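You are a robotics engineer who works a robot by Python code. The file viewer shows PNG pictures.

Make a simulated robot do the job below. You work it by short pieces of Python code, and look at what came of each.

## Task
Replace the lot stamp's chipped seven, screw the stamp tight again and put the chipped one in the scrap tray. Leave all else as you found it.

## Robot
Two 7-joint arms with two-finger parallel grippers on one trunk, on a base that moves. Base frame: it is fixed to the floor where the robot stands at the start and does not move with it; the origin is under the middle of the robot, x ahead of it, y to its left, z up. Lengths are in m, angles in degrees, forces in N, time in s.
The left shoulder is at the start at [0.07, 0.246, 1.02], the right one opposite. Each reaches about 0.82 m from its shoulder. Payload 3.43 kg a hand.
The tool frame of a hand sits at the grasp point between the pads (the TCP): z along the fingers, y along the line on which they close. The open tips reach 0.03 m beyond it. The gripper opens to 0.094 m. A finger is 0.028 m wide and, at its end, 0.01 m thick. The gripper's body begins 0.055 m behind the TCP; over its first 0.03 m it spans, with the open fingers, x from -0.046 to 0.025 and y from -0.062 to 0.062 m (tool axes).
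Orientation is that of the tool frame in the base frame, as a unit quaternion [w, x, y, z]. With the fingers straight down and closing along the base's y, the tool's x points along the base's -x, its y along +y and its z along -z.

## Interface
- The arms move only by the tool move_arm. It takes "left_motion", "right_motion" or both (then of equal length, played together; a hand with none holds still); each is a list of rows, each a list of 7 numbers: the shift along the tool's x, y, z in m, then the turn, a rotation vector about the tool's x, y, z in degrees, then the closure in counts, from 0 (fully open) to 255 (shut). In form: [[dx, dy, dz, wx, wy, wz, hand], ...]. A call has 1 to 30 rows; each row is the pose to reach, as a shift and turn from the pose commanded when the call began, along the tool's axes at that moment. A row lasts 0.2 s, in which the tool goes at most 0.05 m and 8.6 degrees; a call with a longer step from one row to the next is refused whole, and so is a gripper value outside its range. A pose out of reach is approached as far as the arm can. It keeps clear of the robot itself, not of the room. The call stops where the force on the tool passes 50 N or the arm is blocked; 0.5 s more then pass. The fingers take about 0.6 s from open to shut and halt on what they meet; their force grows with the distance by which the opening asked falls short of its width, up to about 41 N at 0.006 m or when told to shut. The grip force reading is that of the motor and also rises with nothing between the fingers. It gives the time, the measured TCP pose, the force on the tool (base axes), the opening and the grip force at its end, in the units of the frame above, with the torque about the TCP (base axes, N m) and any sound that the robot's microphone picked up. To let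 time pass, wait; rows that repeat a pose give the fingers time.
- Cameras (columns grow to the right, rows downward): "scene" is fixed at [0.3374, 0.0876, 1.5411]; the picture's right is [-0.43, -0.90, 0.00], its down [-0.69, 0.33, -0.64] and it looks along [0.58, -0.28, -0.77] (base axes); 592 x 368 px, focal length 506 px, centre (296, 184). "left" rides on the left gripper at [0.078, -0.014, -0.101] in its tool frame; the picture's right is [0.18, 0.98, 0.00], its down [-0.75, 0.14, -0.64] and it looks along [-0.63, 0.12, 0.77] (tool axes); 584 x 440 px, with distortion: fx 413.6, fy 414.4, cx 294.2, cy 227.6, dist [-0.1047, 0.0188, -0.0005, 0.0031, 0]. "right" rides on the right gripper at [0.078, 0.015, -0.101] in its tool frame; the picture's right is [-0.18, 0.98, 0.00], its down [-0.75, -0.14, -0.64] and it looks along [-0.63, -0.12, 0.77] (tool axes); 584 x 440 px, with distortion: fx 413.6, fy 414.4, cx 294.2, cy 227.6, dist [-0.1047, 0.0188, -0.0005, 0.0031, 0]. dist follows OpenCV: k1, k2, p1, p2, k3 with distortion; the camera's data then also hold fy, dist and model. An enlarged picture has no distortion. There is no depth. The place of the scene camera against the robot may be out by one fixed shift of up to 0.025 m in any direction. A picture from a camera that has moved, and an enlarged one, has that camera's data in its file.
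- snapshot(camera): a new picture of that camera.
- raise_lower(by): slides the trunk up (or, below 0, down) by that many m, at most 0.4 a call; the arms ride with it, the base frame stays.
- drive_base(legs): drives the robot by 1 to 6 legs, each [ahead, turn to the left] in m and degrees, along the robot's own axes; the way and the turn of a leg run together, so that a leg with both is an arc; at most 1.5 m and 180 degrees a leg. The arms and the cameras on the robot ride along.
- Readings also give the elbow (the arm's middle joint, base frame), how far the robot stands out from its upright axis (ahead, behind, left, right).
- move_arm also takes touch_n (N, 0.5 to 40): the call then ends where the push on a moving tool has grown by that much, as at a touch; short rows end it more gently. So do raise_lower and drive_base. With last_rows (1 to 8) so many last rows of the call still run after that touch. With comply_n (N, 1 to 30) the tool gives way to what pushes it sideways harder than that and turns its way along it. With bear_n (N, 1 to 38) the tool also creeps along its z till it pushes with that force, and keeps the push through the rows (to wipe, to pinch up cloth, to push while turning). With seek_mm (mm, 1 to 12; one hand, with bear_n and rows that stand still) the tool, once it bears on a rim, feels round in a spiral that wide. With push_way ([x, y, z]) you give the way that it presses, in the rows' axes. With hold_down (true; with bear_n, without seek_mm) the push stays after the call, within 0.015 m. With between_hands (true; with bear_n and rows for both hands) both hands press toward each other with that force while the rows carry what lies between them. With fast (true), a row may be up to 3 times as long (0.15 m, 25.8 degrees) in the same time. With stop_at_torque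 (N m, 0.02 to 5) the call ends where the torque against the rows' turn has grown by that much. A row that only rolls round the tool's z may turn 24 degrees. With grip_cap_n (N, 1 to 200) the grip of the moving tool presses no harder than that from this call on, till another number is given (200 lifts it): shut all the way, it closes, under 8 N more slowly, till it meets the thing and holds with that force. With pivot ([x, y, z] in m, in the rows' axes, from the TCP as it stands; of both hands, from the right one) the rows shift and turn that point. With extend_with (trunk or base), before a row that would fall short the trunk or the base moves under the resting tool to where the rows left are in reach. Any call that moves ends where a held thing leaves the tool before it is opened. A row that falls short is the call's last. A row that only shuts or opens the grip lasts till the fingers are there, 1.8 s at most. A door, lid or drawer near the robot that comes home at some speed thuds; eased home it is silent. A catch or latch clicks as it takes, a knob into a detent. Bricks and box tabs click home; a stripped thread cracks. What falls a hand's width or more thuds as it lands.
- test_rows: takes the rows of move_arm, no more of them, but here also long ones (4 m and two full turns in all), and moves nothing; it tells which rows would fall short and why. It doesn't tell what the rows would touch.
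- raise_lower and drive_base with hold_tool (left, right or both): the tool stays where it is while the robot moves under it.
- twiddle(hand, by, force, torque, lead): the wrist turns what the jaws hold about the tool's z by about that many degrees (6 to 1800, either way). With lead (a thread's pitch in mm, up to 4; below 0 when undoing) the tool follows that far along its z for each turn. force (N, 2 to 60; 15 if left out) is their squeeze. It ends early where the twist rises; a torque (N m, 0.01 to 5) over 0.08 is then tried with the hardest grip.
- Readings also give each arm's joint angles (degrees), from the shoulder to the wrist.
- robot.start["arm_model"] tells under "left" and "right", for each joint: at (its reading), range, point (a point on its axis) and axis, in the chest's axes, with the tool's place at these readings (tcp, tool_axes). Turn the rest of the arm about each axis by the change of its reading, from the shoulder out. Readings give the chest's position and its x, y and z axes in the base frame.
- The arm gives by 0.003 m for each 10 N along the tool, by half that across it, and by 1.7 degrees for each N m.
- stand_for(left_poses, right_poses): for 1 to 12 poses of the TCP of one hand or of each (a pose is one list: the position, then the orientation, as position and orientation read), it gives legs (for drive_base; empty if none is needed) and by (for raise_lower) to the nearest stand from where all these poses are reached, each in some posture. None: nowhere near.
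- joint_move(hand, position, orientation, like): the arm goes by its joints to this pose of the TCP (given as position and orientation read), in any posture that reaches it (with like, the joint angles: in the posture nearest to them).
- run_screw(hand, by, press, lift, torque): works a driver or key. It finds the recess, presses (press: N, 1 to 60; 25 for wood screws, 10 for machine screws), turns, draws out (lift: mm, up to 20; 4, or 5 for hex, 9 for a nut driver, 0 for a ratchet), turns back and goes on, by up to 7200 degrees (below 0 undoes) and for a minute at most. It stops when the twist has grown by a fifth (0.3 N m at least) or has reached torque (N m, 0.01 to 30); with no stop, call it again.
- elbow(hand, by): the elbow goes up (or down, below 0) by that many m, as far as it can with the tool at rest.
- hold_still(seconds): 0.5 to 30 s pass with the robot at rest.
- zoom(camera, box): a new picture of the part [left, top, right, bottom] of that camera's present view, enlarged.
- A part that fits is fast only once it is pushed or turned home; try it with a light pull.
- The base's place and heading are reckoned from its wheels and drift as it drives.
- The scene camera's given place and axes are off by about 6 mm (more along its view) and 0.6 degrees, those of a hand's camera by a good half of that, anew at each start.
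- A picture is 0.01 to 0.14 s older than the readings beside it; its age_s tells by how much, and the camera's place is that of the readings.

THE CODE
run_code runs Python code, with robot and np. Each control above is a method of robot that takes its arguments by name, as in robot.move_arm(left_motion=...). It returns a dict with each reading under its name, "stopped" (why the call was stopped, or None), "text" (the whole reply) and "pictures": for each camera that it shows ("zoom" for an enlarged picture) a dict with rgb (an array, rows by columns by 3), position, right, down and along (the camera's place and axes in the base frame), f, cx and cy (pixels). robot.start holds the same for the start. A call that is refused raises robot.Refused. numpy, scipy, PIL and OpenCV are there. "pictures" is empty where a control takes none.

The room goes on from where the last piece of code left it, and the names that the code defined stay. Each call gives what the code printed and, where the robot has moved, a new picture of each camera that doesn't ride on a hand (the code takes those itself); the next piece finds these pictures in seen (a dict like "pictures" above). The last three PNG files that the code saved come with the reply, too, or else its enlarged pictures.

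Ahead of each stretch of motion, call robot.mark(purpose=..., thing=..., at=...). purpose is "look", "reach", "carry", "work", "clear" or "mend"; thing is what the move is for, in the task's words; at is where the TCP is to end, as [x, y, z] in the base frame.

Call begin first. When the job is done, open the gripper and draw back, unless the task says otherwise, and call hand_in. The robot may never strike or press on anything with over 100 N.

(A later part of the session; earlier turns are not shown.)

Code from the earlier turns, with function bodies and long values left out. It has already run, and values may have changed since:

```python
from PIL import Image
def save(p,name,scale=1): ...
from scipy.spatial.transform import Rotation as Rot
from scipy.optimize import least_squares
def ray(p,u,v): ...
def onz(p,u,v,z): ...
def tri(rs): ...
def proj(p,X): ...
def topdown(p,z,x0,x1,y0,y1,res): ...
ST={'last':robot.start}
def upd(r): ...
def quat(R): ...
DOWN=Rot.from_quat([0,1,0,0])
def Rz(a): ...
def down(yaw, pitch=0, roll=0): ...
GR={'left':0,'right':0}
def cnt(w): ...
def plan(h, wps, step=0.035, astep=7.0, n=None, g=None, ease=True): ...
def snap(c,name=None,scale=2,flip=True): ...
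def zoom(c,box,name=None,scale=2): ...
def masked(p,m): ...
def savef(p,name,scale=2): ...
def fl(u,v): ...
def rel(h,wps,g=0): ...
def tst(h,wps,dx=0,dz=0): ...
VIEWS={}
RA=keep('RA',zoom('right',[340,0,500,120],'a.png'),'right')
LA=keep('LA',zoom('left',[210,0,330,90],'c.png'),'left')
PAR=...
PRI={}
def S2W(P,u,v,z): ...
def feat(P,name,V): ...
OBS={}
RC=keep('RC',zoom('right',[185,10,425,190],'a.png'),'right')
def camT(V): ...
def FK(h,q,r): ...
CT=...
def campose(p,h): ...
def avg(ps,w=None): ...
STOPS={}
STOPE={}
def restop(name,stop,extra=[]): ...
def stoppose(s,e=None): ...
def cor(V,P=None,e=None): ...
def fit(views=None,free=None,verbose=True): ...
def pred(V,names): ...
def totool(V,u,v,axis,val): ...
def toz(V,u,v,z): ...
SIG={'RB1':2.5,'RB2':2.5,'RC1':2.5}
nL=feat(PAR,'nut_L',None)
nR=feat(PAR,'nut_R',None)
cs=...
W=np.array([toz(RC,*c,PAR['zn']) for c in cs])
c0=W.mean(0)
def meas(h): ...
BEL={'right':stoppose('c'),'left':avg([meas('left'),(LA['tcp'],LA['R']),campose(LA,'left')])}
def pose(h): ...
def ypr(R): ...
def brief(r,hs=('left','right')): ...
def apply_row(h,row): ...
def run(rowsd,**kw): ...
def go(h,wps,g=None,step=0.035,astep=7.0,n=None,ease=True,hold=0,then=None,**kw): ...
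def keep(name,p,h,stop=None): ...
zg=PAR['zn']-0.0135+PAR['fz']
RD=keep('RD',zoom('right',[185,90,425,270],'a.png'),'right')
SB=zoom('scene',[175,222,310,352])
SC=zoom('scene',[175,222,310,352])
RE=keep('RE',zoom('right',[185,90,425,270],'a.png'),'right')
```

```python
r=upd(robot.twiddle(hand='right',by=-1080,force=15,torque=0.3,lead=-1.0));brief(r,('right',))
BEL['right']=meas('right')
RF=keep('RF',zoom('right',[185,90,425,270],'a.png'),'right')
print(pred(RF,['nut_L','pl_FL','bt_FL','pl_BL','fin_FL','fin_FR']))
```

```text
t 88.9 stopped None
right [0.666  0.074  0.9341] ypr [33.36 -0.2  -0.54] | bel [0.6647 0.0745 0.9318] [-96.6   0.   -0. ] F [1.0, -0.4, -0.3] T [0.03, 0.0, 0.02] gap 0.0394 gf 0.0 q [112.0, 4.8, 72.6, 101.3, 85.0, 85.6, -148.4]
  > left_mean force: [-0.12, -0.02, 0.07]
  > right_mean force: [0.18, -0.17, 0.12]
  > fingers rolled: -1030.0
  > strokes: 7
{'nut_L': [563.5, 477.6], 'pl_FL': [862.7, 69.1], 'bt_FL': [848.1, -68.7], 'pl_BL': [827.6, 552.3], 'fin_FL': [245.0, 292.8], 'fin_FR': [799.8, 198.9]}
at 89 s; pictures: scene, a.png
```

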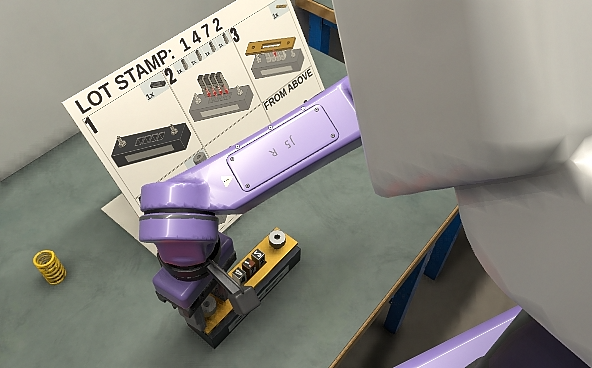

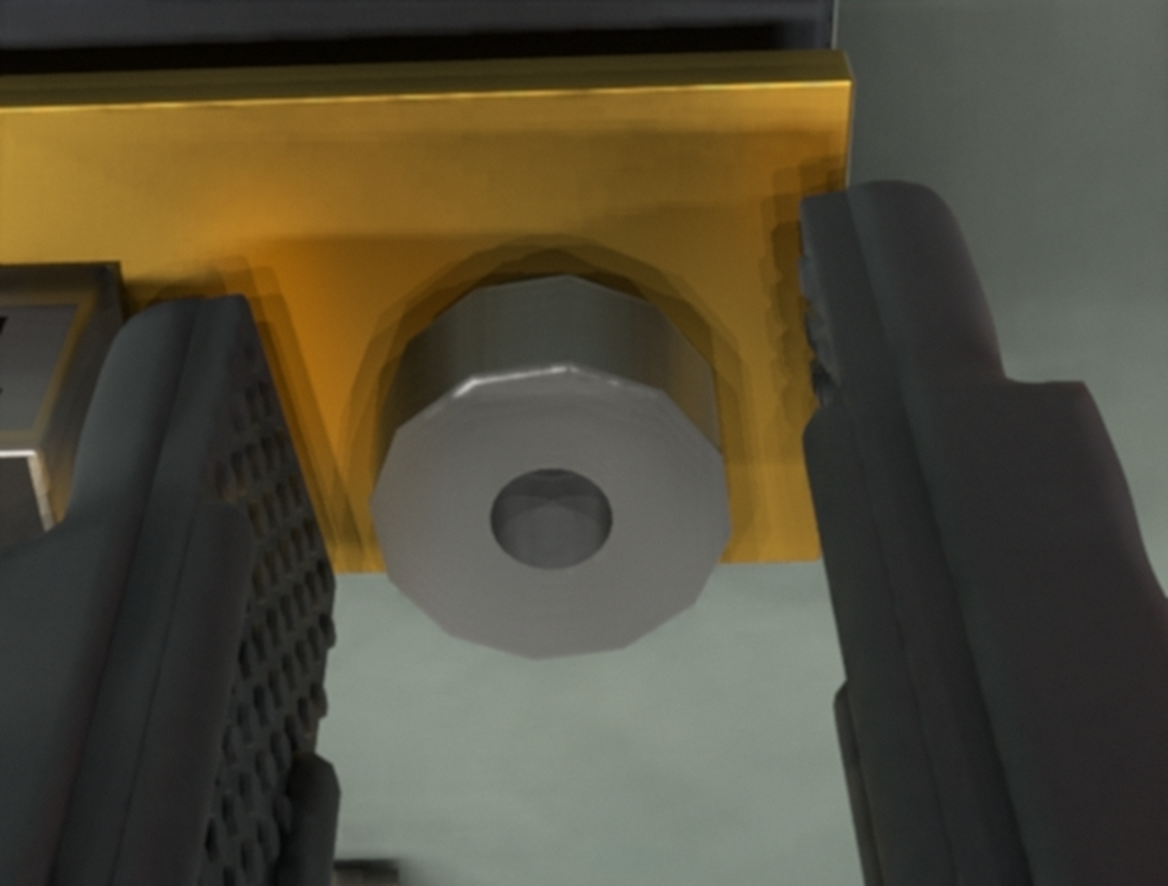

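```python
print(totool(RD,549,510,0,0),totool(RF,551,519,0,0))
r=upd(robot.twiddle(hand='right',by=-1800,force=15,lead=-1.25));brief(r,('right',))
BEL['right']=meas('right')
RG=keep('RG',zoom('right',[185,90,425,270],'a.png'),'right')
print(pred(RG,['nut_L','pl_FL','bt_FL','pl_BL','fin_FL','fin_FR']))
```

```text
[ 0.     -0.0003  0.016 ] [ 0.     -0.0002  0.0149]
t 130.8 stopped it has come off its thread and is still held
right [0.6654 0.0754 0.9401] ypr [33.46 -0.05 -0.61] | bel [0.666  0.074  0.9341] [33.36 -0.2  -0.54] F [-0.4, 0.5, -0.1] T [0.01, -0.04, -0.01] gap 0.0251 gf 11.9 q [111.8, 5.2, 73.7, 101.2, 84.5, 87.1, -149.2]
  > fingers rolled: -540.0
  > strokes: 4
{'nut_L': [543.8, 441.8], 'pl_FL': [833.1, 47.9], 'bt_FL': [819.8, -84.4], 'pl_BL': [802.6, 521.1], 'fin_FL': [339.2, 276.8], 'fin_FR': [700.2, 215.7]}
at 131 s; pictures: scene, a.png
```

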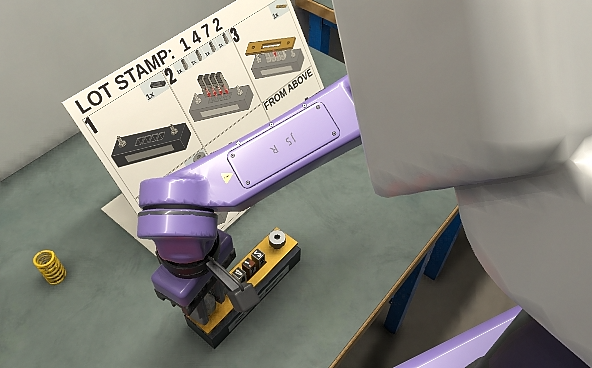

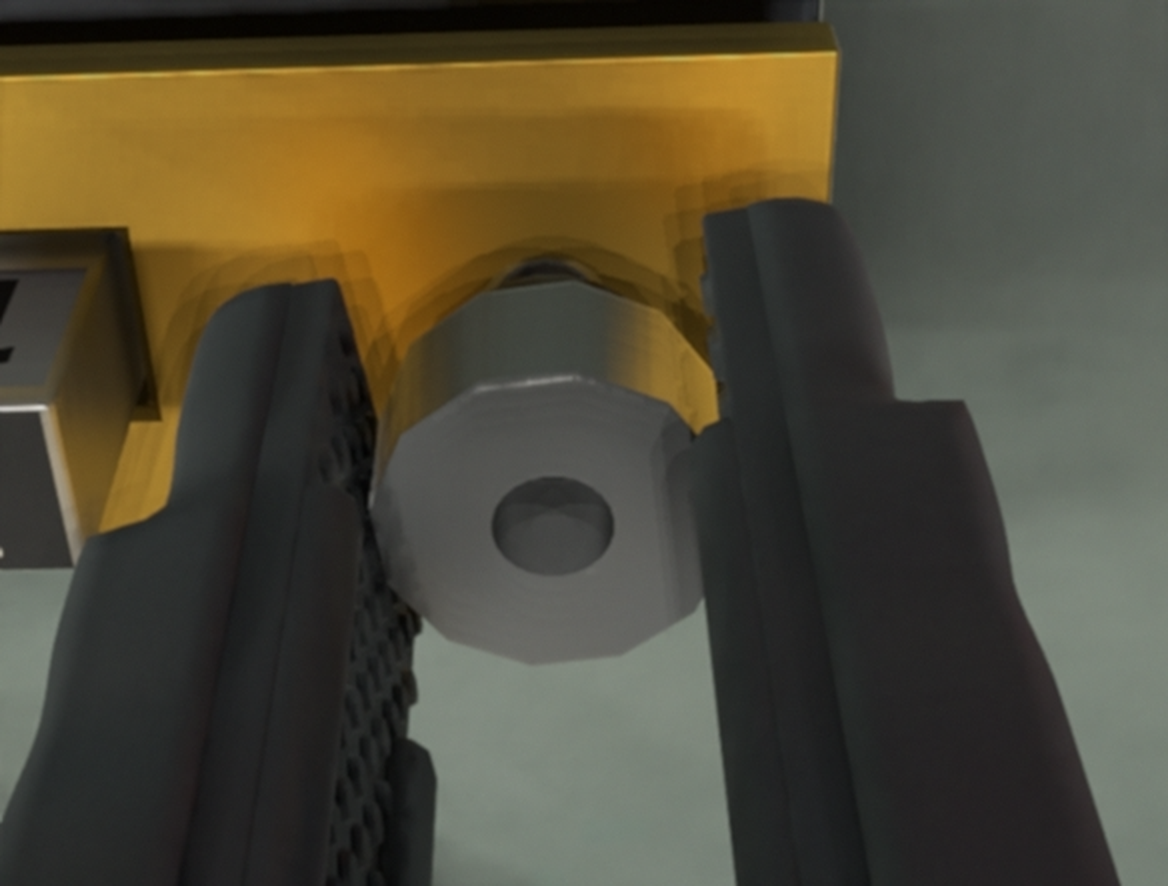

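```python
print(totool(RG,552,526,0,0))
OBS['RG']=dict(pl_FL=(838,52),t1_FL=(49,405),t1_BL=(73,567))
fit(['RG'],[]);BEL['right']=stoppose(RG['stop']);print(BEL['right'][0],ypr(BEL['right'][1]))
GR['right']=255
p=BEL['right'][0]
NL_tab=S2W(PAR,-0.025,-0.09,0.8885)
robot.mark(purpose='carry',thing='left thumb nut',at=list(NL_tab))
wps=[(p+[0,0,0.012],None),(p+[0,0,0.028],None),((p+NL_tab)/2*[1,1,0]+[-0.012,0,0.968],down(10)),(NL_tab+[0,0,0.03],down(-15)),(NL_tab,down(-15))]
r=go('right',wps,step=0.018,grip_cap_n=20)
r=run({'right':[[0,0,0.001*k,0,0,0,255] for k in range(1,9)]},touch_n=2.5)
RH=keep('RH',zoom('right',[185,90,425,270],'a.png'),'right')
```

```text
[ 0.     -0.0001  0.014 ]

RG rms 3.43 [('t1_BL', [7.7, -0.8])]
{'r130.8': [0.1, -0.2, -0.7, -0.5, 0.1, 1.3]}
[0.6649 0.0752 0.9398] [33.67 -0.11 -0.67]
t 133.6 stopped None
right [ 0.6039 -0.0054  0.8883] ypr [-15.17   0.13   0.1 ] | bel [ 0.6028 -0.0059  0.8885] [-15.   0.  -0.] F [-0.6, -1.0, 0.0] T [-0.03, -0.01, 0.01] gap 0.0253 gf 19.6 q [108.9, 19.5, 68.7, 125.6, 73.5, 80.3, -86.3]
  > right joints allow a turn about the tool's z of: [320.0, -80.0]
t 135.5 stopped stopped in row 7 (right hand): the force on the tool changed by as much as was asked; the commanded pose now lies on the row's line, as far along as the tool got
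right [ 0.6031 -0.0064  0.8843] ypr [-15.06   0.14   0.21] | bel [ 0.6031 -0.0064  0.8843] [-15.06   0.14   0.21] F [-0.1, 0.4, 0.8] T [-0.02, 0.0, 0.01] gap 0.0253 gf 19.9 q [108.4, 19.1, 68.3, 125.4, 73.0, 79.9, -86.0]
  > right joints allow a turn about the tool's z of: [320.0, -80.0]
  > stopped in row 7 (right hand): the force on the tool changed by as much as was asked; the commanded pose now lies on the row's line, as far along as the tool got
at 135 s; pictures: scene, a.png
```

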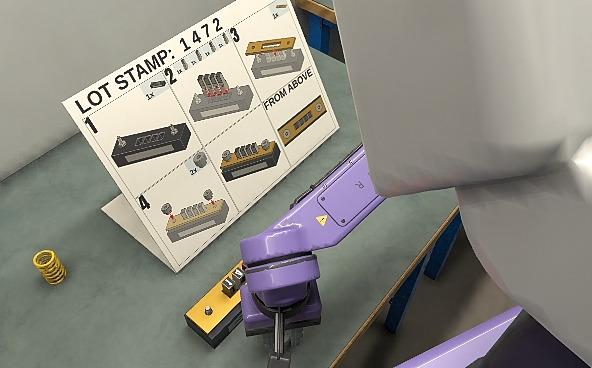

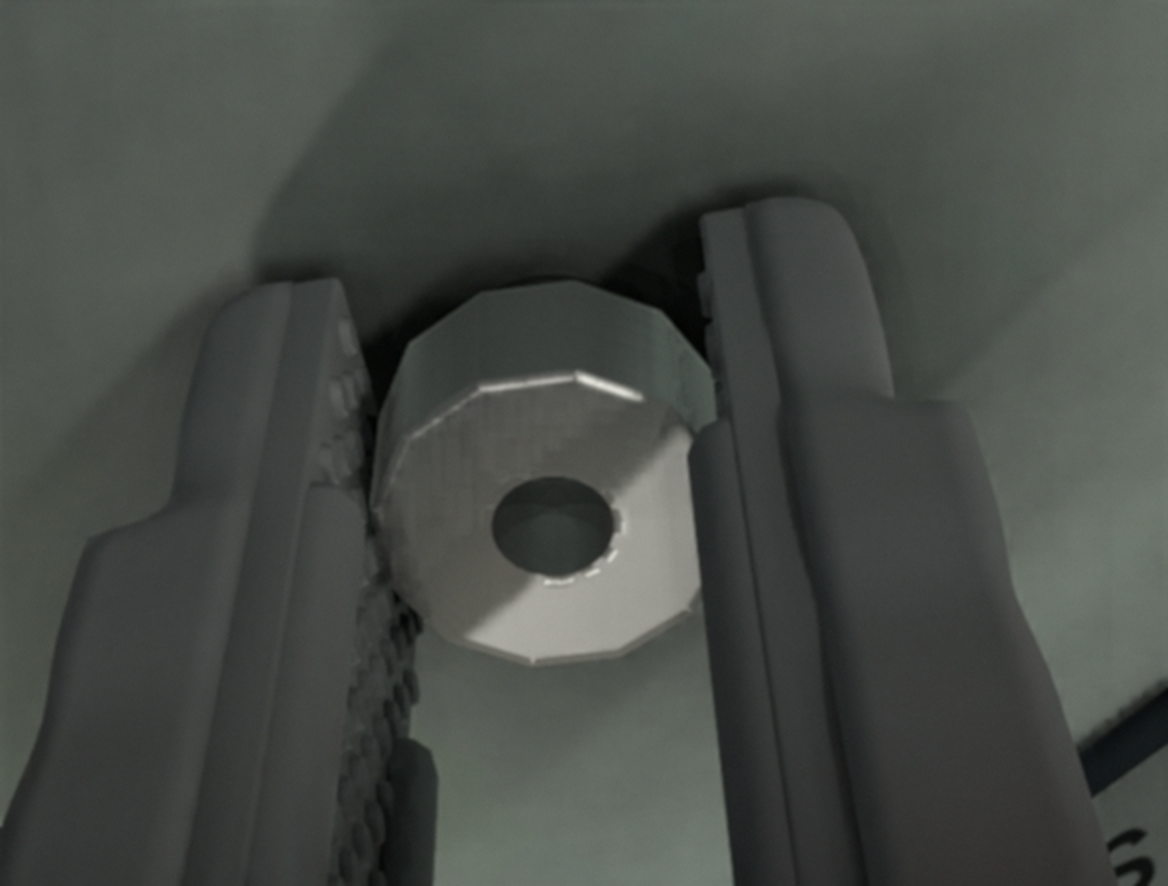

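```python
BEL['right']=(np.array([NL_tab[0],NL_tab[1],0.8842]),down(-15))
NL_tab=BEL['right'][0].copy()
cs=[(403,219),(456,222),(500,254),(516,308),(501,368),(463,413),(411,439),(359,435),(317,405),(301,350),(311,294),(349,243)]
W=np.array([toz(RA,*c,PAR['zn']) for c in cs]);c0=W.mean(0);ang=np.degrees(np.angle(np.exp(12j*np.arctan2((W-c0)[:,1],(W-c0)[:,0])).mean()))/12;print(c0,ang)
yR=ang+15-90-30; print(yR)
robot.mark(purpose='clear',thing='left thumb nut',at=list(NL_tab+[0,0,0.03]))
r=run({'right':[[0,0,0,0,0,0,cnt(0.038)]]})
robot.mark(purpose='reach',thing='right thumb nut',at=[nR[0],nR[1],zg])
wps=[(NL_tab+[0,0,0.03],None),(NL_tab+[0.01,-0.008,0.075],down(-28)),([nR[0]-0.02,nR[1]+0.008,0.975],down(-85)),([nR[0],nR[1],0.962],down(yR))]
r=go('right',wps,step=0.025)
RI=keep('RI',zoom('right',[165,20,425,215],'a.png'),'right')
print(pred(RI,['nut_R','pl_FR','bt_FR','pl_BR','bt_BR','bb_BR','t2_FR','t2_BR','fin_FL','fin_FR']))
```

```text
[ 0.7252 -0.056   0.9157] 0.6917338840429171
-104.30826611595708
t 136.1 stopped None
right [ 0.6041 -0.0061  0.8838] ypr [-15.06   0.14   0.21] | bel [ 0.6028 -0.0059  0.8842] [-15.   0.  -0.] F [-0.5, -0.1, 0.0] T [0.03, -0.02, -0.02] gap 0.038 gf 0.0 q [108.5, 19.2, 68.2, 125.3, 73.0, 79.9, -86.1]
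  > left_mean force: [0.09, -0.22, -0.14]
  > right_mean force: [-0.14, 0.16, 0.26]
  > right joints allow a turn about the tool's z of: [320.0, -80.0]
t 140.0 stopped None
right [ 0.726  -0.0567  0.9624] ypr [-104.63   -0.18   -0.14] | bel [ 0.7252 -0.056   0.962 ] [-104.31    0.     -0.  ] F [-0.1, 0.3, -0.5] T [-0.02, 0.01, 0.0] gap 0.038 gf 0.0 q [113.1, 29.6, 71.7, 109.6, 79.4, 92.8, -28.4]
  > right joints allow a turn about the tool's z of: [240.0, -140.0]
{'nut_R': [597.0, 592.9], 'pl_FR': [623.8, 754.2], 'bt_FR': [589.3, 728.7], 'pl_BR': [909.7, 476.6], 'bt_BR': [935.2, 384.3], 'bb_BR': [892.5, 269.2], 't2_FR': [220.1, 431.8], 't2_BR': [316.2, 304.2], 'fin_FL': [331.1, 587.9], 'fin_FR': [817.5, 505.5]}
at 140 s; pictures: scene, a.png
```

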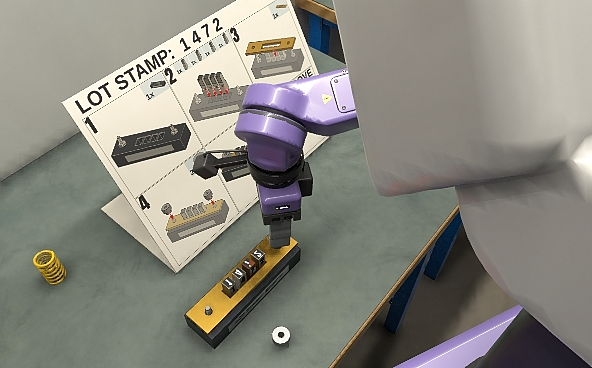

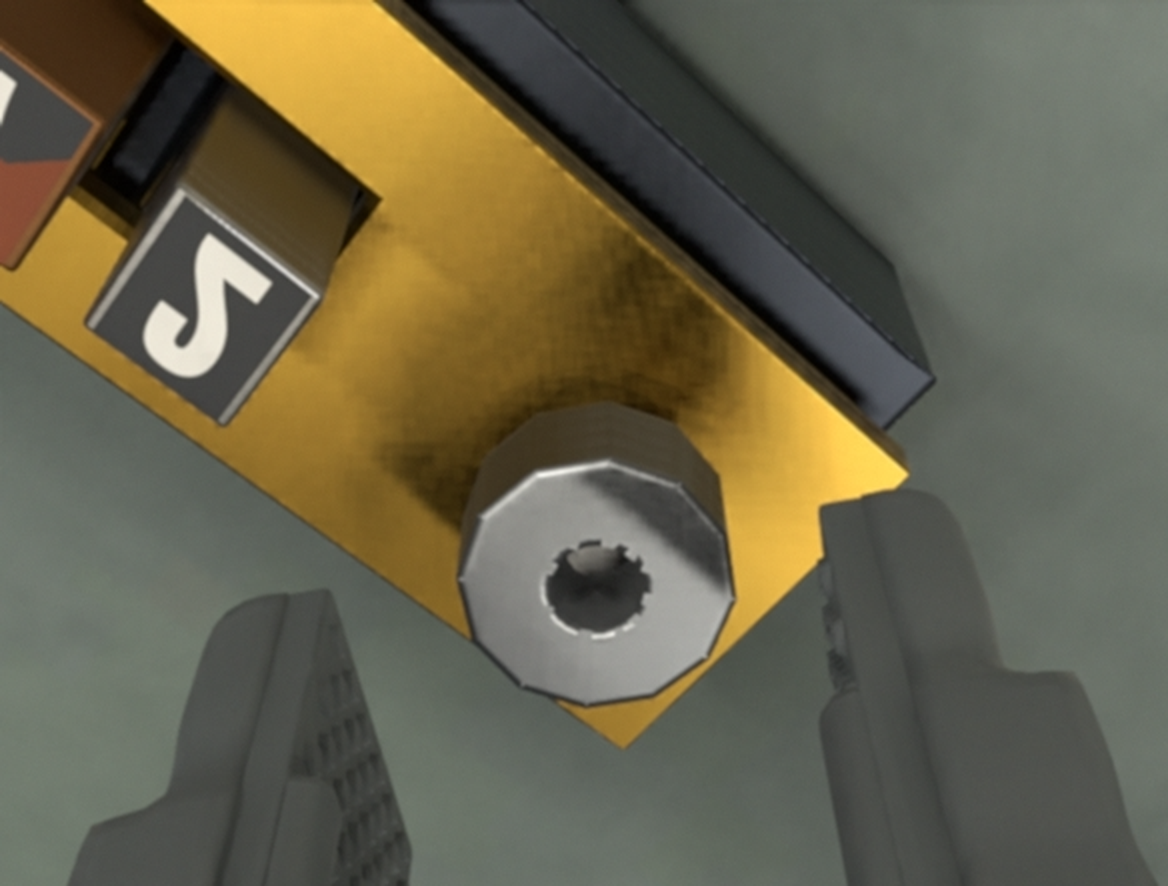

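```python
OBS['RI']=dict(nut_R=(597,587),pl_FR=(624,748),pl_BR=(909,473),bt_BR=(936,380),bb_BR=(893,264),t2_FR=(223,427),t2_BR=(322,296),t2_BL=(183,185),t2_FL=(85,324),t7_BR=(103,122),t7_FR=(10,270),fin_FL=(329,588),fin_FR=(819,507))
fit(verbose=True);BEL['right']=stoppose(RI['stop']);print(BEL['right'][0],ypr(BEL['right'][1]))
nL=feat(PAR,'nut_L',None);nR=feat(PAR,'nut_R',None);zg=PAR['zn']-0.0135+PAR['fz'];print(nL,nR,zg)
r=go('right',[([nR[0],nR[1],0.948],down(yR)),([nR[0],nR[1],zg],down(yR))],step=0.012)
robot.mark(purpose='work',thing='right thumb nut',at=[nR[0],nR[1],zg+0.006])
r=upd(robot.twiddle(hand='right',by=-1800,force=15,torque=0.3,lead=-1.25));brief(r,('right',))
BEL['right']=meas('right')
RJ=keep('RJ',zoom('right',[165,60,425,255],'a.png'),'right')
print(pred(RJ,['nut_R','pl_FR','bt_FR','pl_BR','bt_BR','bb_BR','t2_FR','t2_BR','fin_FL','fin_FR']))
```

```text
cx=0.6950(0.0004) cy=0.0094(0.0004) yaw=24.8223(0.1478) zt=0.9199(0.0017) zn=0.9157(0.0017) zp=0.8958(0.0018) zb=0.8839(0.0018) z0=0.8503(0.0020) pitch=0.0200(0.0001) hu=0.0065(0.0000) hv=0.0071(0.0000) nd=0.0719(0.0002) pl=0.0945(0.0003) pw=0.0217(0.0001) bl=0.0944(0.0003) bw=0.0276(0.0002) fw=0.0139(0.0002) fz=0.0296(0.0016) fy=0.0478(0.0002) rightx=0.0024(0.0005) righty=-0.0015(0.0004) rightz=0.0008(0.0016) righta=-0.0811(0.1052) rightb=0.0698(0.1380) rightc=-0.2126(0.1387) leftx=0.0000(0.0025) lefty=-0.0000(0.0025) leftz=0.0000(0.0025) lefta=-0.0000(0.3000) leftb=-0.0000(0.3000) leftc=0.0000(0.3000) scenex=0.0033(0.0037) sceney=0.0201(0.0034) scenez=0.0057(0.0034) scenea=-0.7335(0.2491) sceneb=0.5960(0.3325) scenec=0.0474(0.1948)
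RB rms 0.85 []
RA rms 1.25 []
SA rms 0.98 []
RB1 rms 1.87 []
RB2 rms 2.02 []
RC rms 0.97 []
RC1 rms 1.86 []
RG rms 3.43 [('t1_BL', [7.8, -0.3])]
RI rms 1.17 []
{'a': [0.0, 0.2, -0.2, 0.2, 0.6, -0.6], 'b': [-0.3, -0.6, -0.1, -0.5, -0.2, -0.0], 'c': [0.4, 0.6, 0.3, -0.4, -0.3, -1.0], 'r130.8': [0.3, 0.0, -0.8, -0.2, 0.0, 0.8], 'r140.0': [-0.4, -0.2, 0.8, -0.2, -0.2, 1.2]}
[ 0.725  -0.0566  0.9625] [-104.26   -0.04   -0.06]
[0.6648 0.0747 0.9157] [ 0.7252 -0.0559  0.9157] 0.931743908135362
t 141.0 stopped None
right [ 0.7262 -0.055   0.9313] ypr [-104.54   -0.09   -0.07] | bel [ 0.7252 -0.0559  0.9317] [-104.31    0.     -0.  ] F [0.7, 0.8, 0.4] T [-0.02, 0.0, 0.02] gap 0.038 gf 0.0 q [110.1, 29.1, 70.0, 109.9, 77.2, 89.3, -25.9]
  > right joints allow a turn about the tool's z of: [250.0, -140.0]
t 214.6 stopped None
right [ 0.7267 -0.0553  0.9342] ypr [15.06 -0.04 -0.58] | bel [ 0.7252 -0.0559  0.9317] [-104.31    0.     -0.  ] F [-0.9, -0.3, -0.1] T [0.0, 0.0, -0.05] gap 0.0392 gf 0.0 q [116.9, 26.1, 63.4, 109.1, 85.9, 83.3, -145.5]
  > left_mean force: [0.22, 0.03, -0.07]
  > right_mean force: [0.09, -0.23, 0.2]
  > fingers rolled: -1020.0
  > strokes: 7
{'nut_R': [594.9, 572.3], 'pl_FR': [249.7, 313.3], 'bt_FR': [238.9, 191.7], 'pl_BR': [452.0, 702.2], 'bt_BR': [481.1, 674.6], 'bb_BR': [493.8, 505.9], 't2_FR': [1032.9, 381.2], 't2_BR': [1070.1, 541.8], 'fin_FL': [320.5, 408.2], 'fin_FR': [827.1, 322.8]}
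at 215 s; pictures: scene, a.png
```

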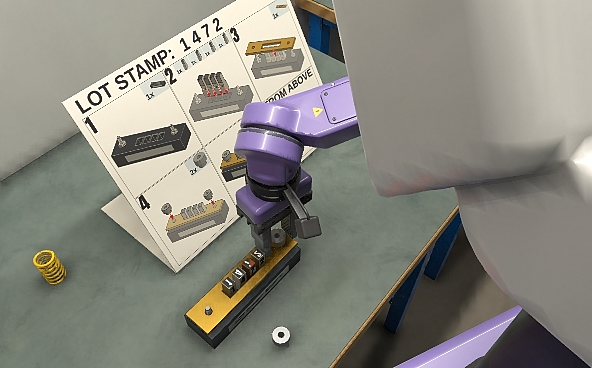

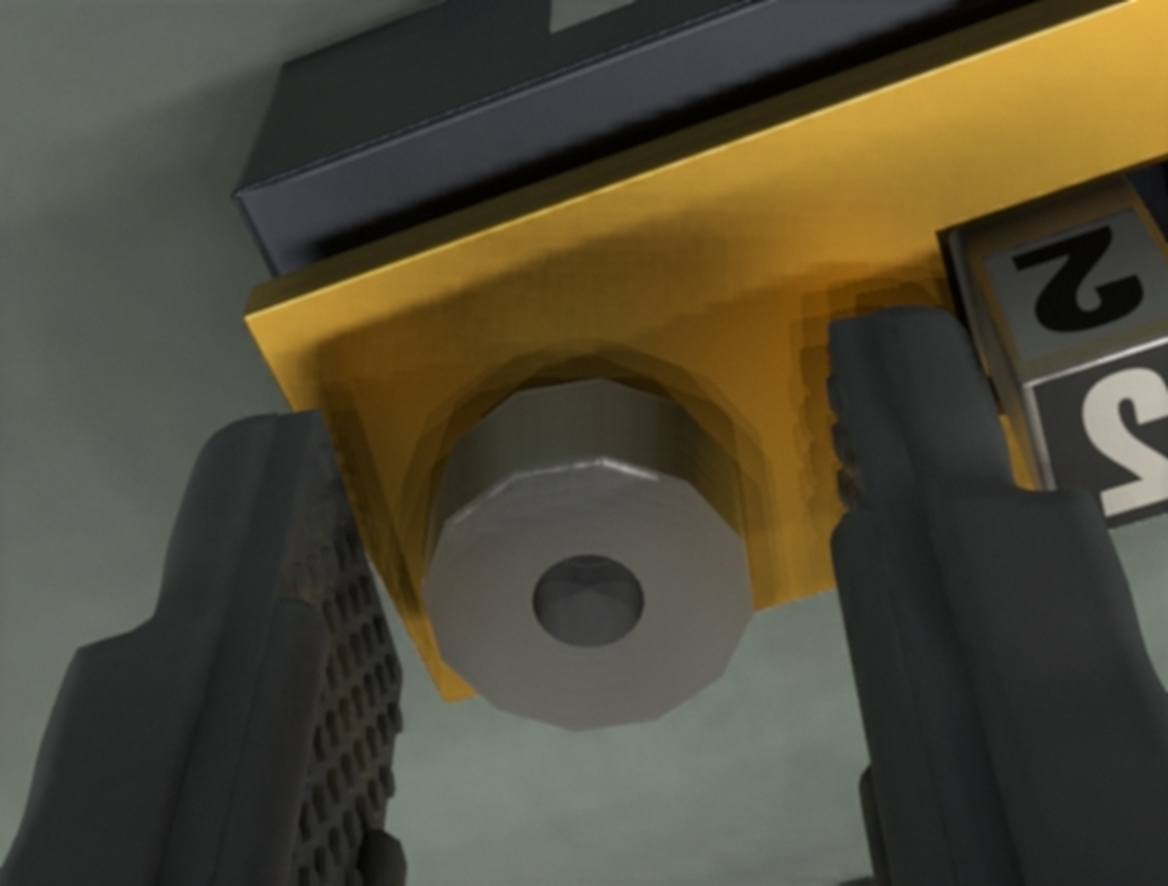

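```python
r=upd(robot.twiddle(hand='right',by=-1000,force=15,lead=-1.25));brief(r,('right',))
BEL['right']=meas('right')
RK=keep('RK',zoom('right',[165,60,425,255],'a.png'),'right')
print(pred(RK,['nut_R','pl_FR','bt_FR','pl_BR','bb_FR','t2_FR','t2_BR','fin_FL','fin_FR']))
```

```text
t 270.3 stopped it has come off its thread and is still held
right [ 0.7261 -0.0556  0.9431] ypr [15.4  -0.35 -0.86] | bel [ 0.7267 -0.0553  0.9342] [15.06 -0.04 -0.58] F [0.0, -0.2, -1.8] T [0.02, 0.0, -0.01] gap 0.0255 gf 12.5 q [117.9, 26.2, 63.6, 109.0, 86.5, 84.5, -146.5]
  > fingers rolled: -720.0
  > strokes: 5
{'nut_R': [602.4, 520.9], 'pl_FR': [274.4, 274.1], 'bt_FR': [264.5, 159.2], 'pl_BR': [463.6, 655.1], 'bb_FR': [310.8, 39.5], 't2_FR': [1019.4, 336.4], 't2_BR': [1055.0, 492.5], 'fin_FL': [403.3, 394.3], 'fin_FR': [739.7, 337.5]}
at 270 s; pictures: scene, a.png
```

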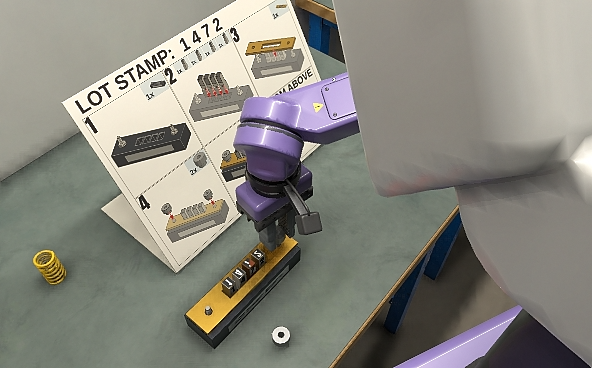

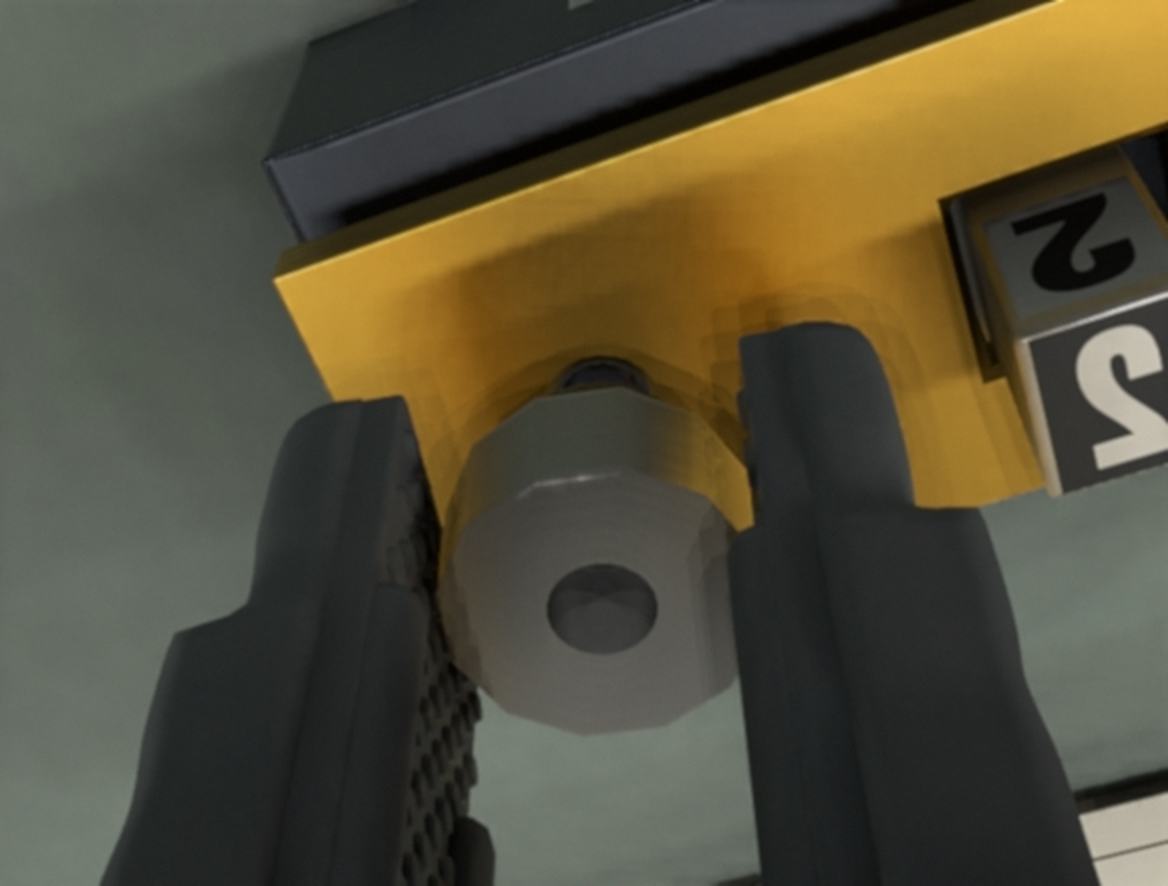

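```python
print(totool(RK,602,609,0,0))
OBS['RK']=dict(pl_FR=(276,278),bt_FR=(265,161),bb_FR=(309,43),t2_FR=(1022,338),t2_BR=(1056,496))
fit(['RK'],[]);BEL['right']=stoppose(RK['stop']);print(BEL['right'][0],ypr(BEL['right'][1]))
GR['right']=255
p=BEL['right'][0]
NR_tab=S2W(PAR,0.055,-0.09,0.8875)
robot.mark(purpose='carry',thing='right thumb nut',at=list(NR_tab))
wps=[(p+[0,0,0.012],None),(p+[0,0,0.026],None),((p+NR_tab)/2*[1,1,0]+[-0.012,0,0.965],down(0)),(NR_tab+[0,0,0.03],down(-15)),(NR_tab,down(-15))]
r=go('right',wps,step=0.018,grip_cap_n=20)
r=run({'right':[[0,0,0.001*k,0,0,0,255] for k in range(1,9)]},touch_n=2.5)
RL=keep('RL',zoom('right',[185,90,425,270],'a.png'),'right')
zoom('scene',[175,222,310,352],'b.png');
```

```text
[ 0.     -0.      0.0157]

RK rms 1.12 []
{'r270.3': [-0.2, -0.2, -0.3, 0.3, 0.3, -0.2]}
[ 0.726  -0.0559  0.9429] [15.36 -0.3  -0.86]
t 273.1 stopped None
right [ 0.6353 -0.078   0.8876] ypr [-14.59   0.03   0.23] | bel [ 0.6364 -0.0783  0.8875] [-15.   0.  -0.] F [0.8, -0.2, 0.2] T [-0.02, 0.02, 0.01] gap 0.025 gf 19.6 q [115.5, 32.7, 59.6, 129.6, 75.7, 76.3, -97.2]
  > right joints allow a turn about the tool's z of: [330.0, -70.0]
t 274.4 stopped stopped in row 4 (right hand): the force on the tool changed by as much as was asked; the commanded pose now lies on the row's line, as far along as the tool got
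right [ 0.6365 -0.0796  0.8856] ypr [-14.48   0.03   0.23] | bel [ 0.6365 -0.0796  0.8856] [-14.48   0.03   0.23] F [0.0, -0.2, 1.1] T [0.03, 0.04, -0.02] gap 0.025 gf 19.7 q [115.4, 32.6, 59.5, 129.6, 75.7, 76.2, -97.1]
  > right joints allow a turn about the tool's z of: [330.0, -70.0]
  > stopped in row 4 (right hand): the force on the tool changed by as much as was asked; the commanded pose now lies on the row's line, as far along as the tool got
at 274 s; pictures: scene, a.png, b.png
```

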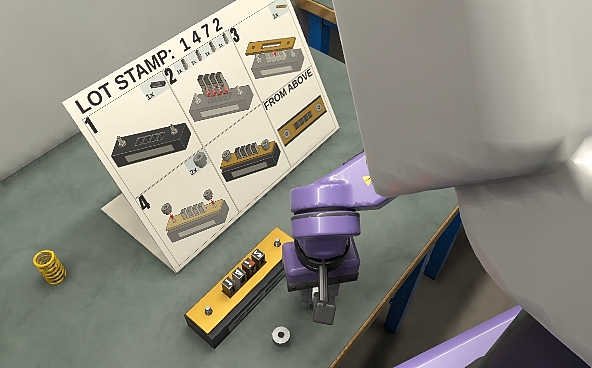

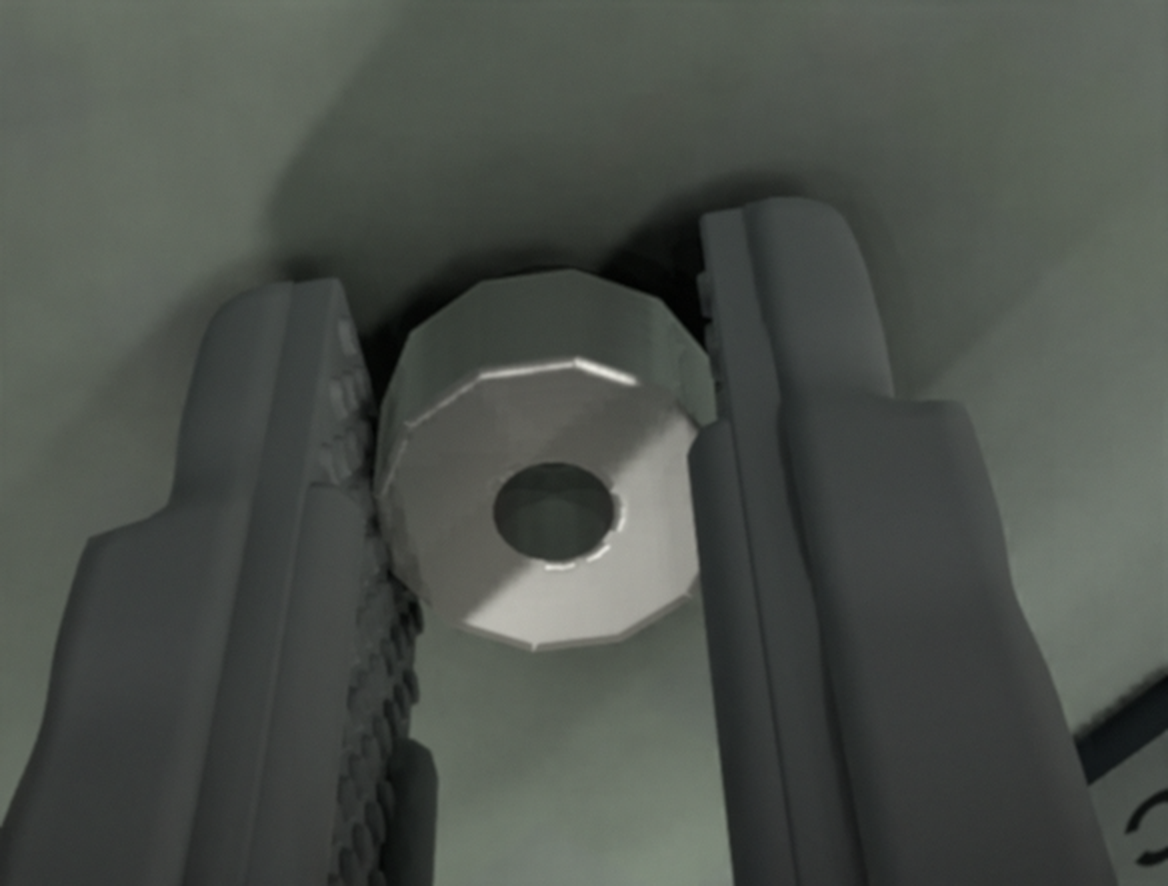

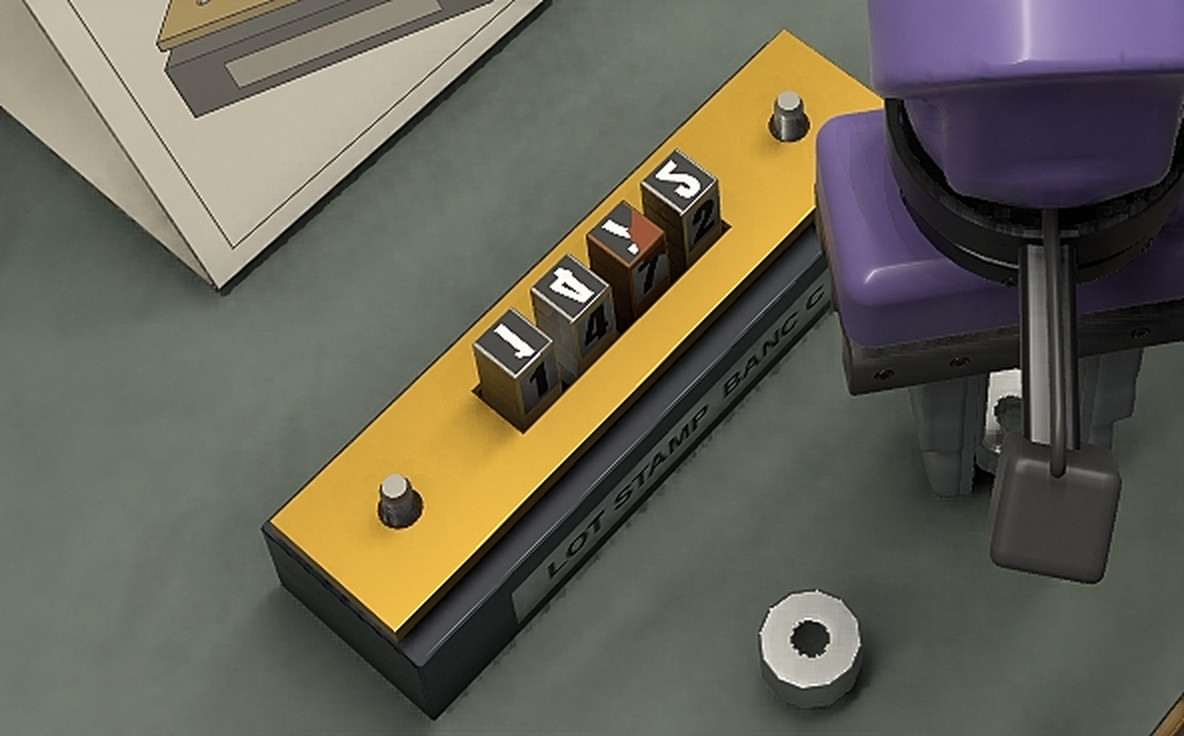

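```python
BEL['right']=(np.array([NR_tab[0],NR_tab[1],0.8856]),down(-15))
NR_tab=BEL['right'][0].copy()
robot.mark(purpose='clear',thing='right thumb nut',at=list(NR_tab+[0,0,0.03]))
r=run({'right':[[0,0,0,0,0,0,cnt(0.038)]]})
YS=PAR['yaw']-90
zpg=PAR['zb']+0.003+PAR['fz']
PG=S2W(PAR,0,0,zpg)
robot.mark(purpose='reach',thing='clamp plate',at=list(PG))
wps=[(NR_tab+[0,0,0.03],None),(NR_tab+[0.01,0.015,0.075],down(-28)),(S2W(PAR,0.006,-0.012,0.975),down(-60)),(S2W(PAR,0,0,0.958),down(YS))]
rows=plan('right',wps,step=0.025)
for i,row in enumerate(rows): row[6]=cnt(0.038) if i<2 else cnt(0.062)
r=run({'right':rows})
RM=keep('RM',zoom('right',[135,0,455,240],'a.png'),'right')
print(pred(RM,['t1_FL','t1_BL','t4_FL','t7_FL','t2_FR','t2_BR','pl_FR','pl_BR','fin_FL','fin_FR']))
```

```text
t 275.0 stopped None
right [ 0.6367 -0.0796  0.8855] ypr [-15.17  -0.08   0.24] | bel [ 0.6364 -0.0783  0.8856] [-15.   0.  -0.] F [0.8, -0.7, -0.6] T [0.01, -0.01, -0.03] gap 0.0382 gf 0.0 q [115.4, 32.6, 59.6, 129.6, 75.6, 76.2, -96.6]
  > left_mean force: [-0.07, 0.04, -0.03]
  > right_mean force: [-0.31, -0.12, 0.06]
  > right joints allow a turn about the tool's z of: [330.0, -70.0]
t 277.7 stopped None
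right [0.6936 0.009  0.9589] ypr [-64.84   0.12   0.19] | bel [0.695  0.0094 0.958 ] [-65.18   0.    -0.  ] F [0.4, -0.1, 0.5] T [0.0, 0.01, 0.0] gap 0.0622 gf 0.1 q [116.7, 17.2, 70.2, 107.7, 86.4, 86.3, -57.6]
  > right joints allow a turn about the tool's z of: [230.0, -110.0]
{'t1_FL': [470.5, 279.4], 't1_BL': [618.4, 251.7], 't4_FL': [514.8, 472.2], 't7_FL': [552.1, 634.9], 't2_FR': [602.5, 854.5], 't2_BR': [713.9, 838.9], 'pl_FR': [574.2, 1032.5], 'pl_BR': [835.9, 999.6], 'fin_FL': [267.2, 575.8], 'fin_FR': [898.0, 469.5]}
at 278 s; pictures: scene, a.png
```

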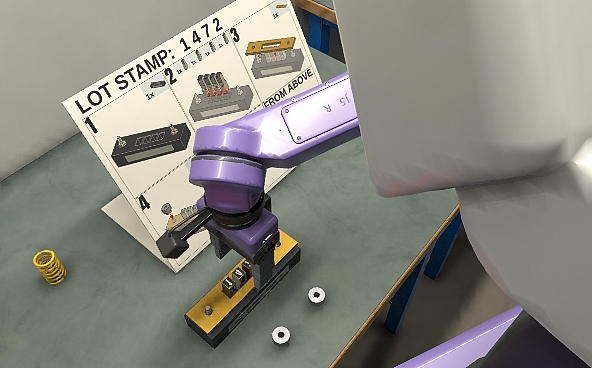

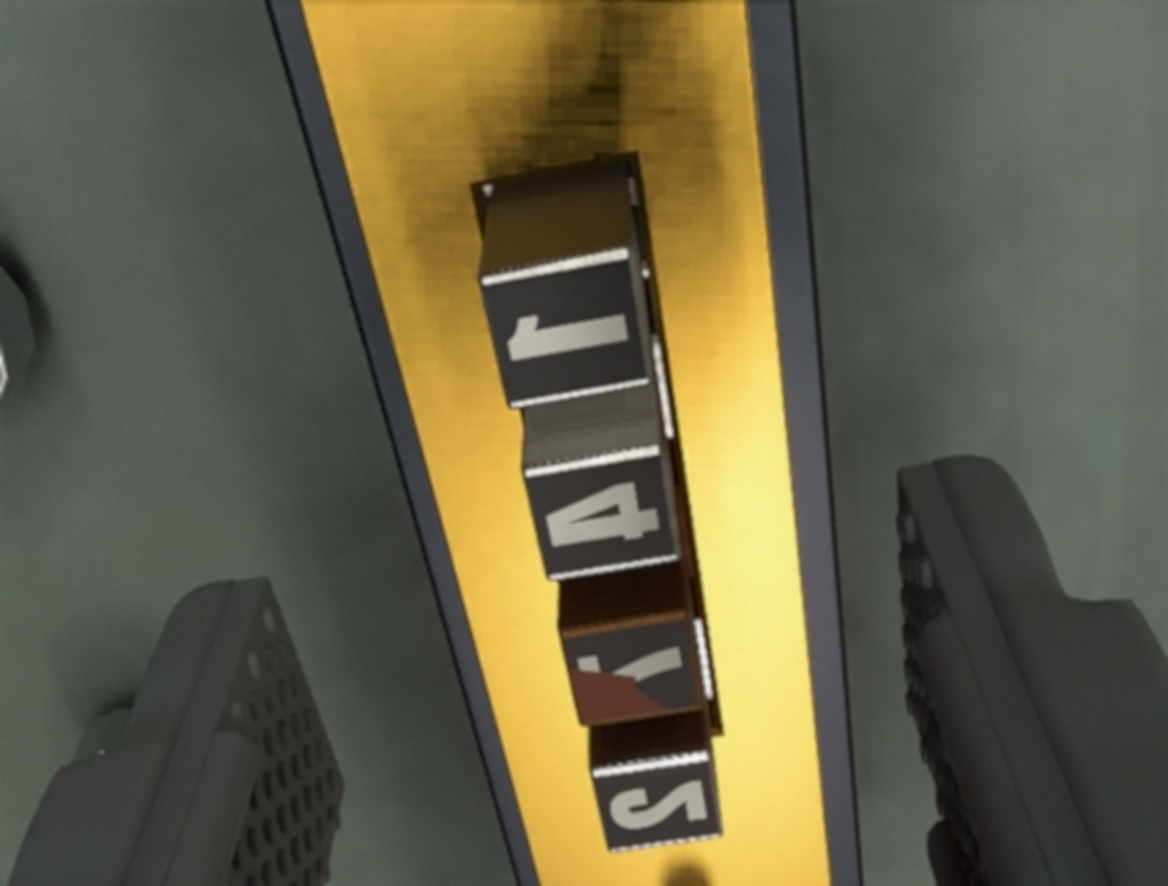

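```python
OBS['RM']=dict(t1_FL=(481,279),t1_BL=(628,251),t1_FR=(510,409),t1_BR=(650,385),t4_FL=(524,470),t4_BL=(659,447),t4_FR=(549,581),t4_BR=(679,560),t7_FL=(559,632),t7_FR=(581,727),t2_FL=(593,771),t2_BL=(708,754),t2_FR=(610,853),t2_BR=(722,837),fin_FL=(265,576),fin_FR=(898,470))
fit(['RM'],[]);BEL['right']=stoppose(RM['stop']);print(BEL['right'][0],ypr(BEL['right'][1]))
def W2S(X,P=None):
    P=P or PAR;a=np.radians(P['yaw']);n=np.array([np.cos(a),np.sin(a)]);t=np.array([np.sin(a),-np.cos(a)]);d=np.array(X[:2])-[P['cx'],P['cy']]
    return np.array([d@t,d@n,X[2]])
for uv in [(302,0),(539,886),(746,0),(831,886),(471,184),(638,151),(723,735)]: print(W2S(toz(RM,*uv,PAR['zp'])))
r=go('right',[(PG+[0,0,0.02],down(YS)),(PG,down(YS))],step=0.012,then=255,grip_cap_n=25)
RN=keep('RN',zoom('right',[135,0,455,240],'a.png'),'right')
RN0=keep('RN0',snap('right'),'right')
```

```text
RM rms 0.88 []
{'r277.7': [-1.3, -0.2, 0.7, -0.2, 0.1, -0.2]}
[0.6928 0.0089 0.9587] [-65.02   0.04   0.12]
[-0.0585 -0.0215  0.8958]
[ 0.0616 -0.022   0.8958]
[-0.0506  0.0218  0.8958]
[0.0696 0.0217 0.8958]
[-0.0387 -0.009   0.8958]
[-0.0387  0.0091  0.8958]
[0.0385 0.0089 0.8958]
t 280.2 stopped None
right [0.6962 0.0085 0.9164] ypr [-65.41  -0.44  -0.26] | bel [0.695  0.0094 0.9164] [-65.18   0.    -0.  ] F [-0.3, -0.1, 0.4] T [0.03, 0.05, 0.03] gap 0.0439 gf 22.7 q [112.0, 15.9, 67.4, 106.8, 83.7, 82.0, -54.7]
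  > right joints allow a turn about the tool's z of: [230.0, -110.0]
at 280 s; pictures: scene, a.png
```

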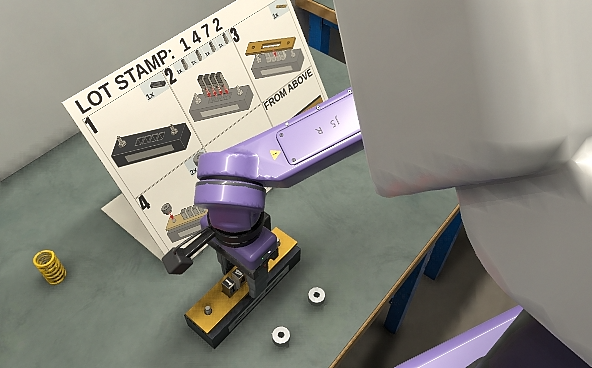

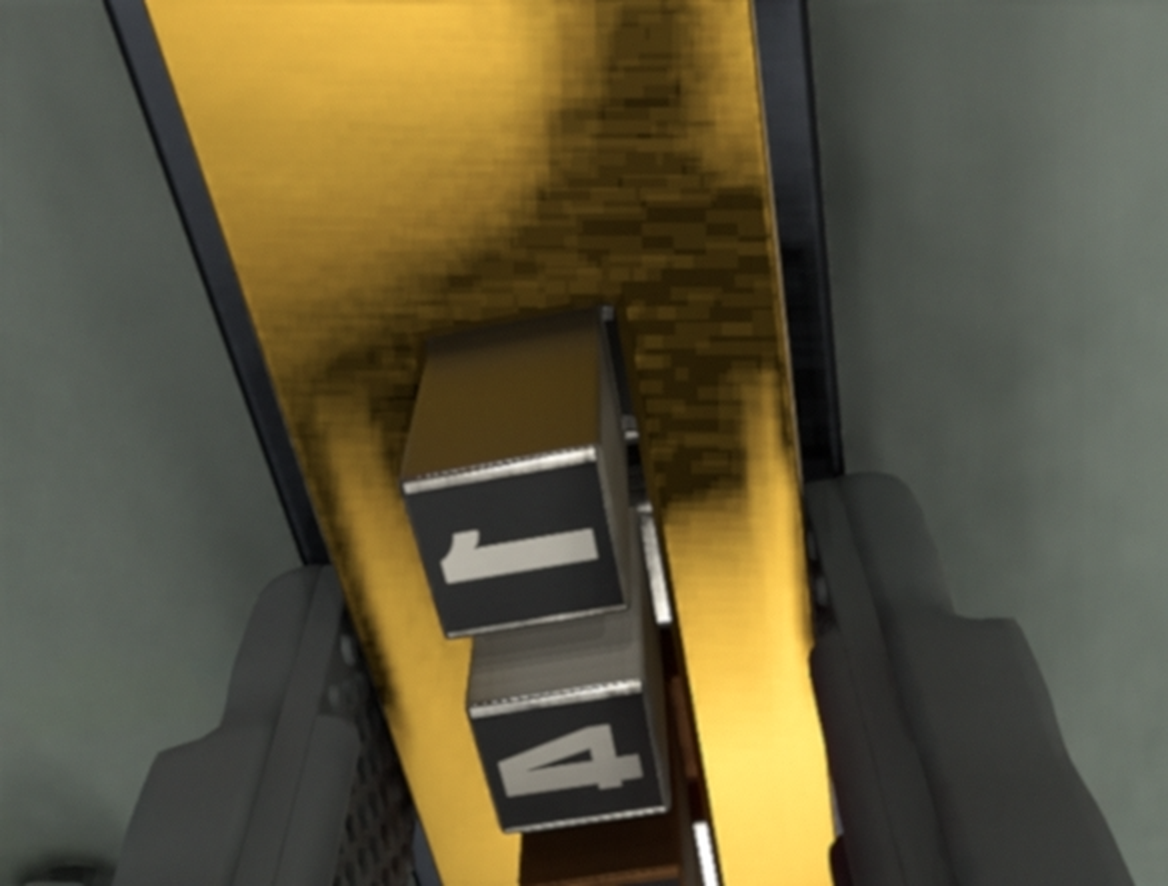

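```python
OBS['RN']=dict(t1_FL=(402,486),t1_BL=(597,448),t1_FR=(446,639),t1_BR=(627,609),t4_FL=(468,710),t4_BL=(642,683),t4_FR=(502,834),t4_BR=(668,810))
fit(['RN'],[]);PGpose=stoppose(RN['stop']);print(PGpose[0],ypr(PGpose[1]))
robot.mark(purpose='carry',thing='clamp plate',at=list(PG+[0,0,0.045]))
r=run({'right':[[0,0,-z,0,0,0,255] for z in (0.002,0.005,0.009,0.014,0.019,0.024,0.029,0.034,0.039,0.043)]},touch_n=8)
RO=keep('RO',zoom('right',[135,0,455,240],'a.png'),'right')
zoom('scene',[160,200,330,360],'b.png');
```

```text
RN rms 0.93 []
{'r280.2': [0.4, 0.6, -1.5, 0.1, -0.2, -0.4]}
[0.696  0.0094 0.915 ] [-65.31  -0.18  -0.11]
t 282.7 stopped None
right [0.697  0.0095 0.9586] ypr [-65.41  -0.38  -0.17] | bel [0.695  0.0094 0.9594] [-65.18   0.    -0.  ] F [0.1, -0.6, -3.4] T [0.04, -0.02, 0.0] gap 0.0438 gf 22.7 q [116.3, 17.1, 70.3, 106.6, 86.8, 86.8, -58.3]
  > right joints allow a turn about the tool's z of: [230.0, -110.0]
at 283 s; pictures: scene, a.png, b.png
```

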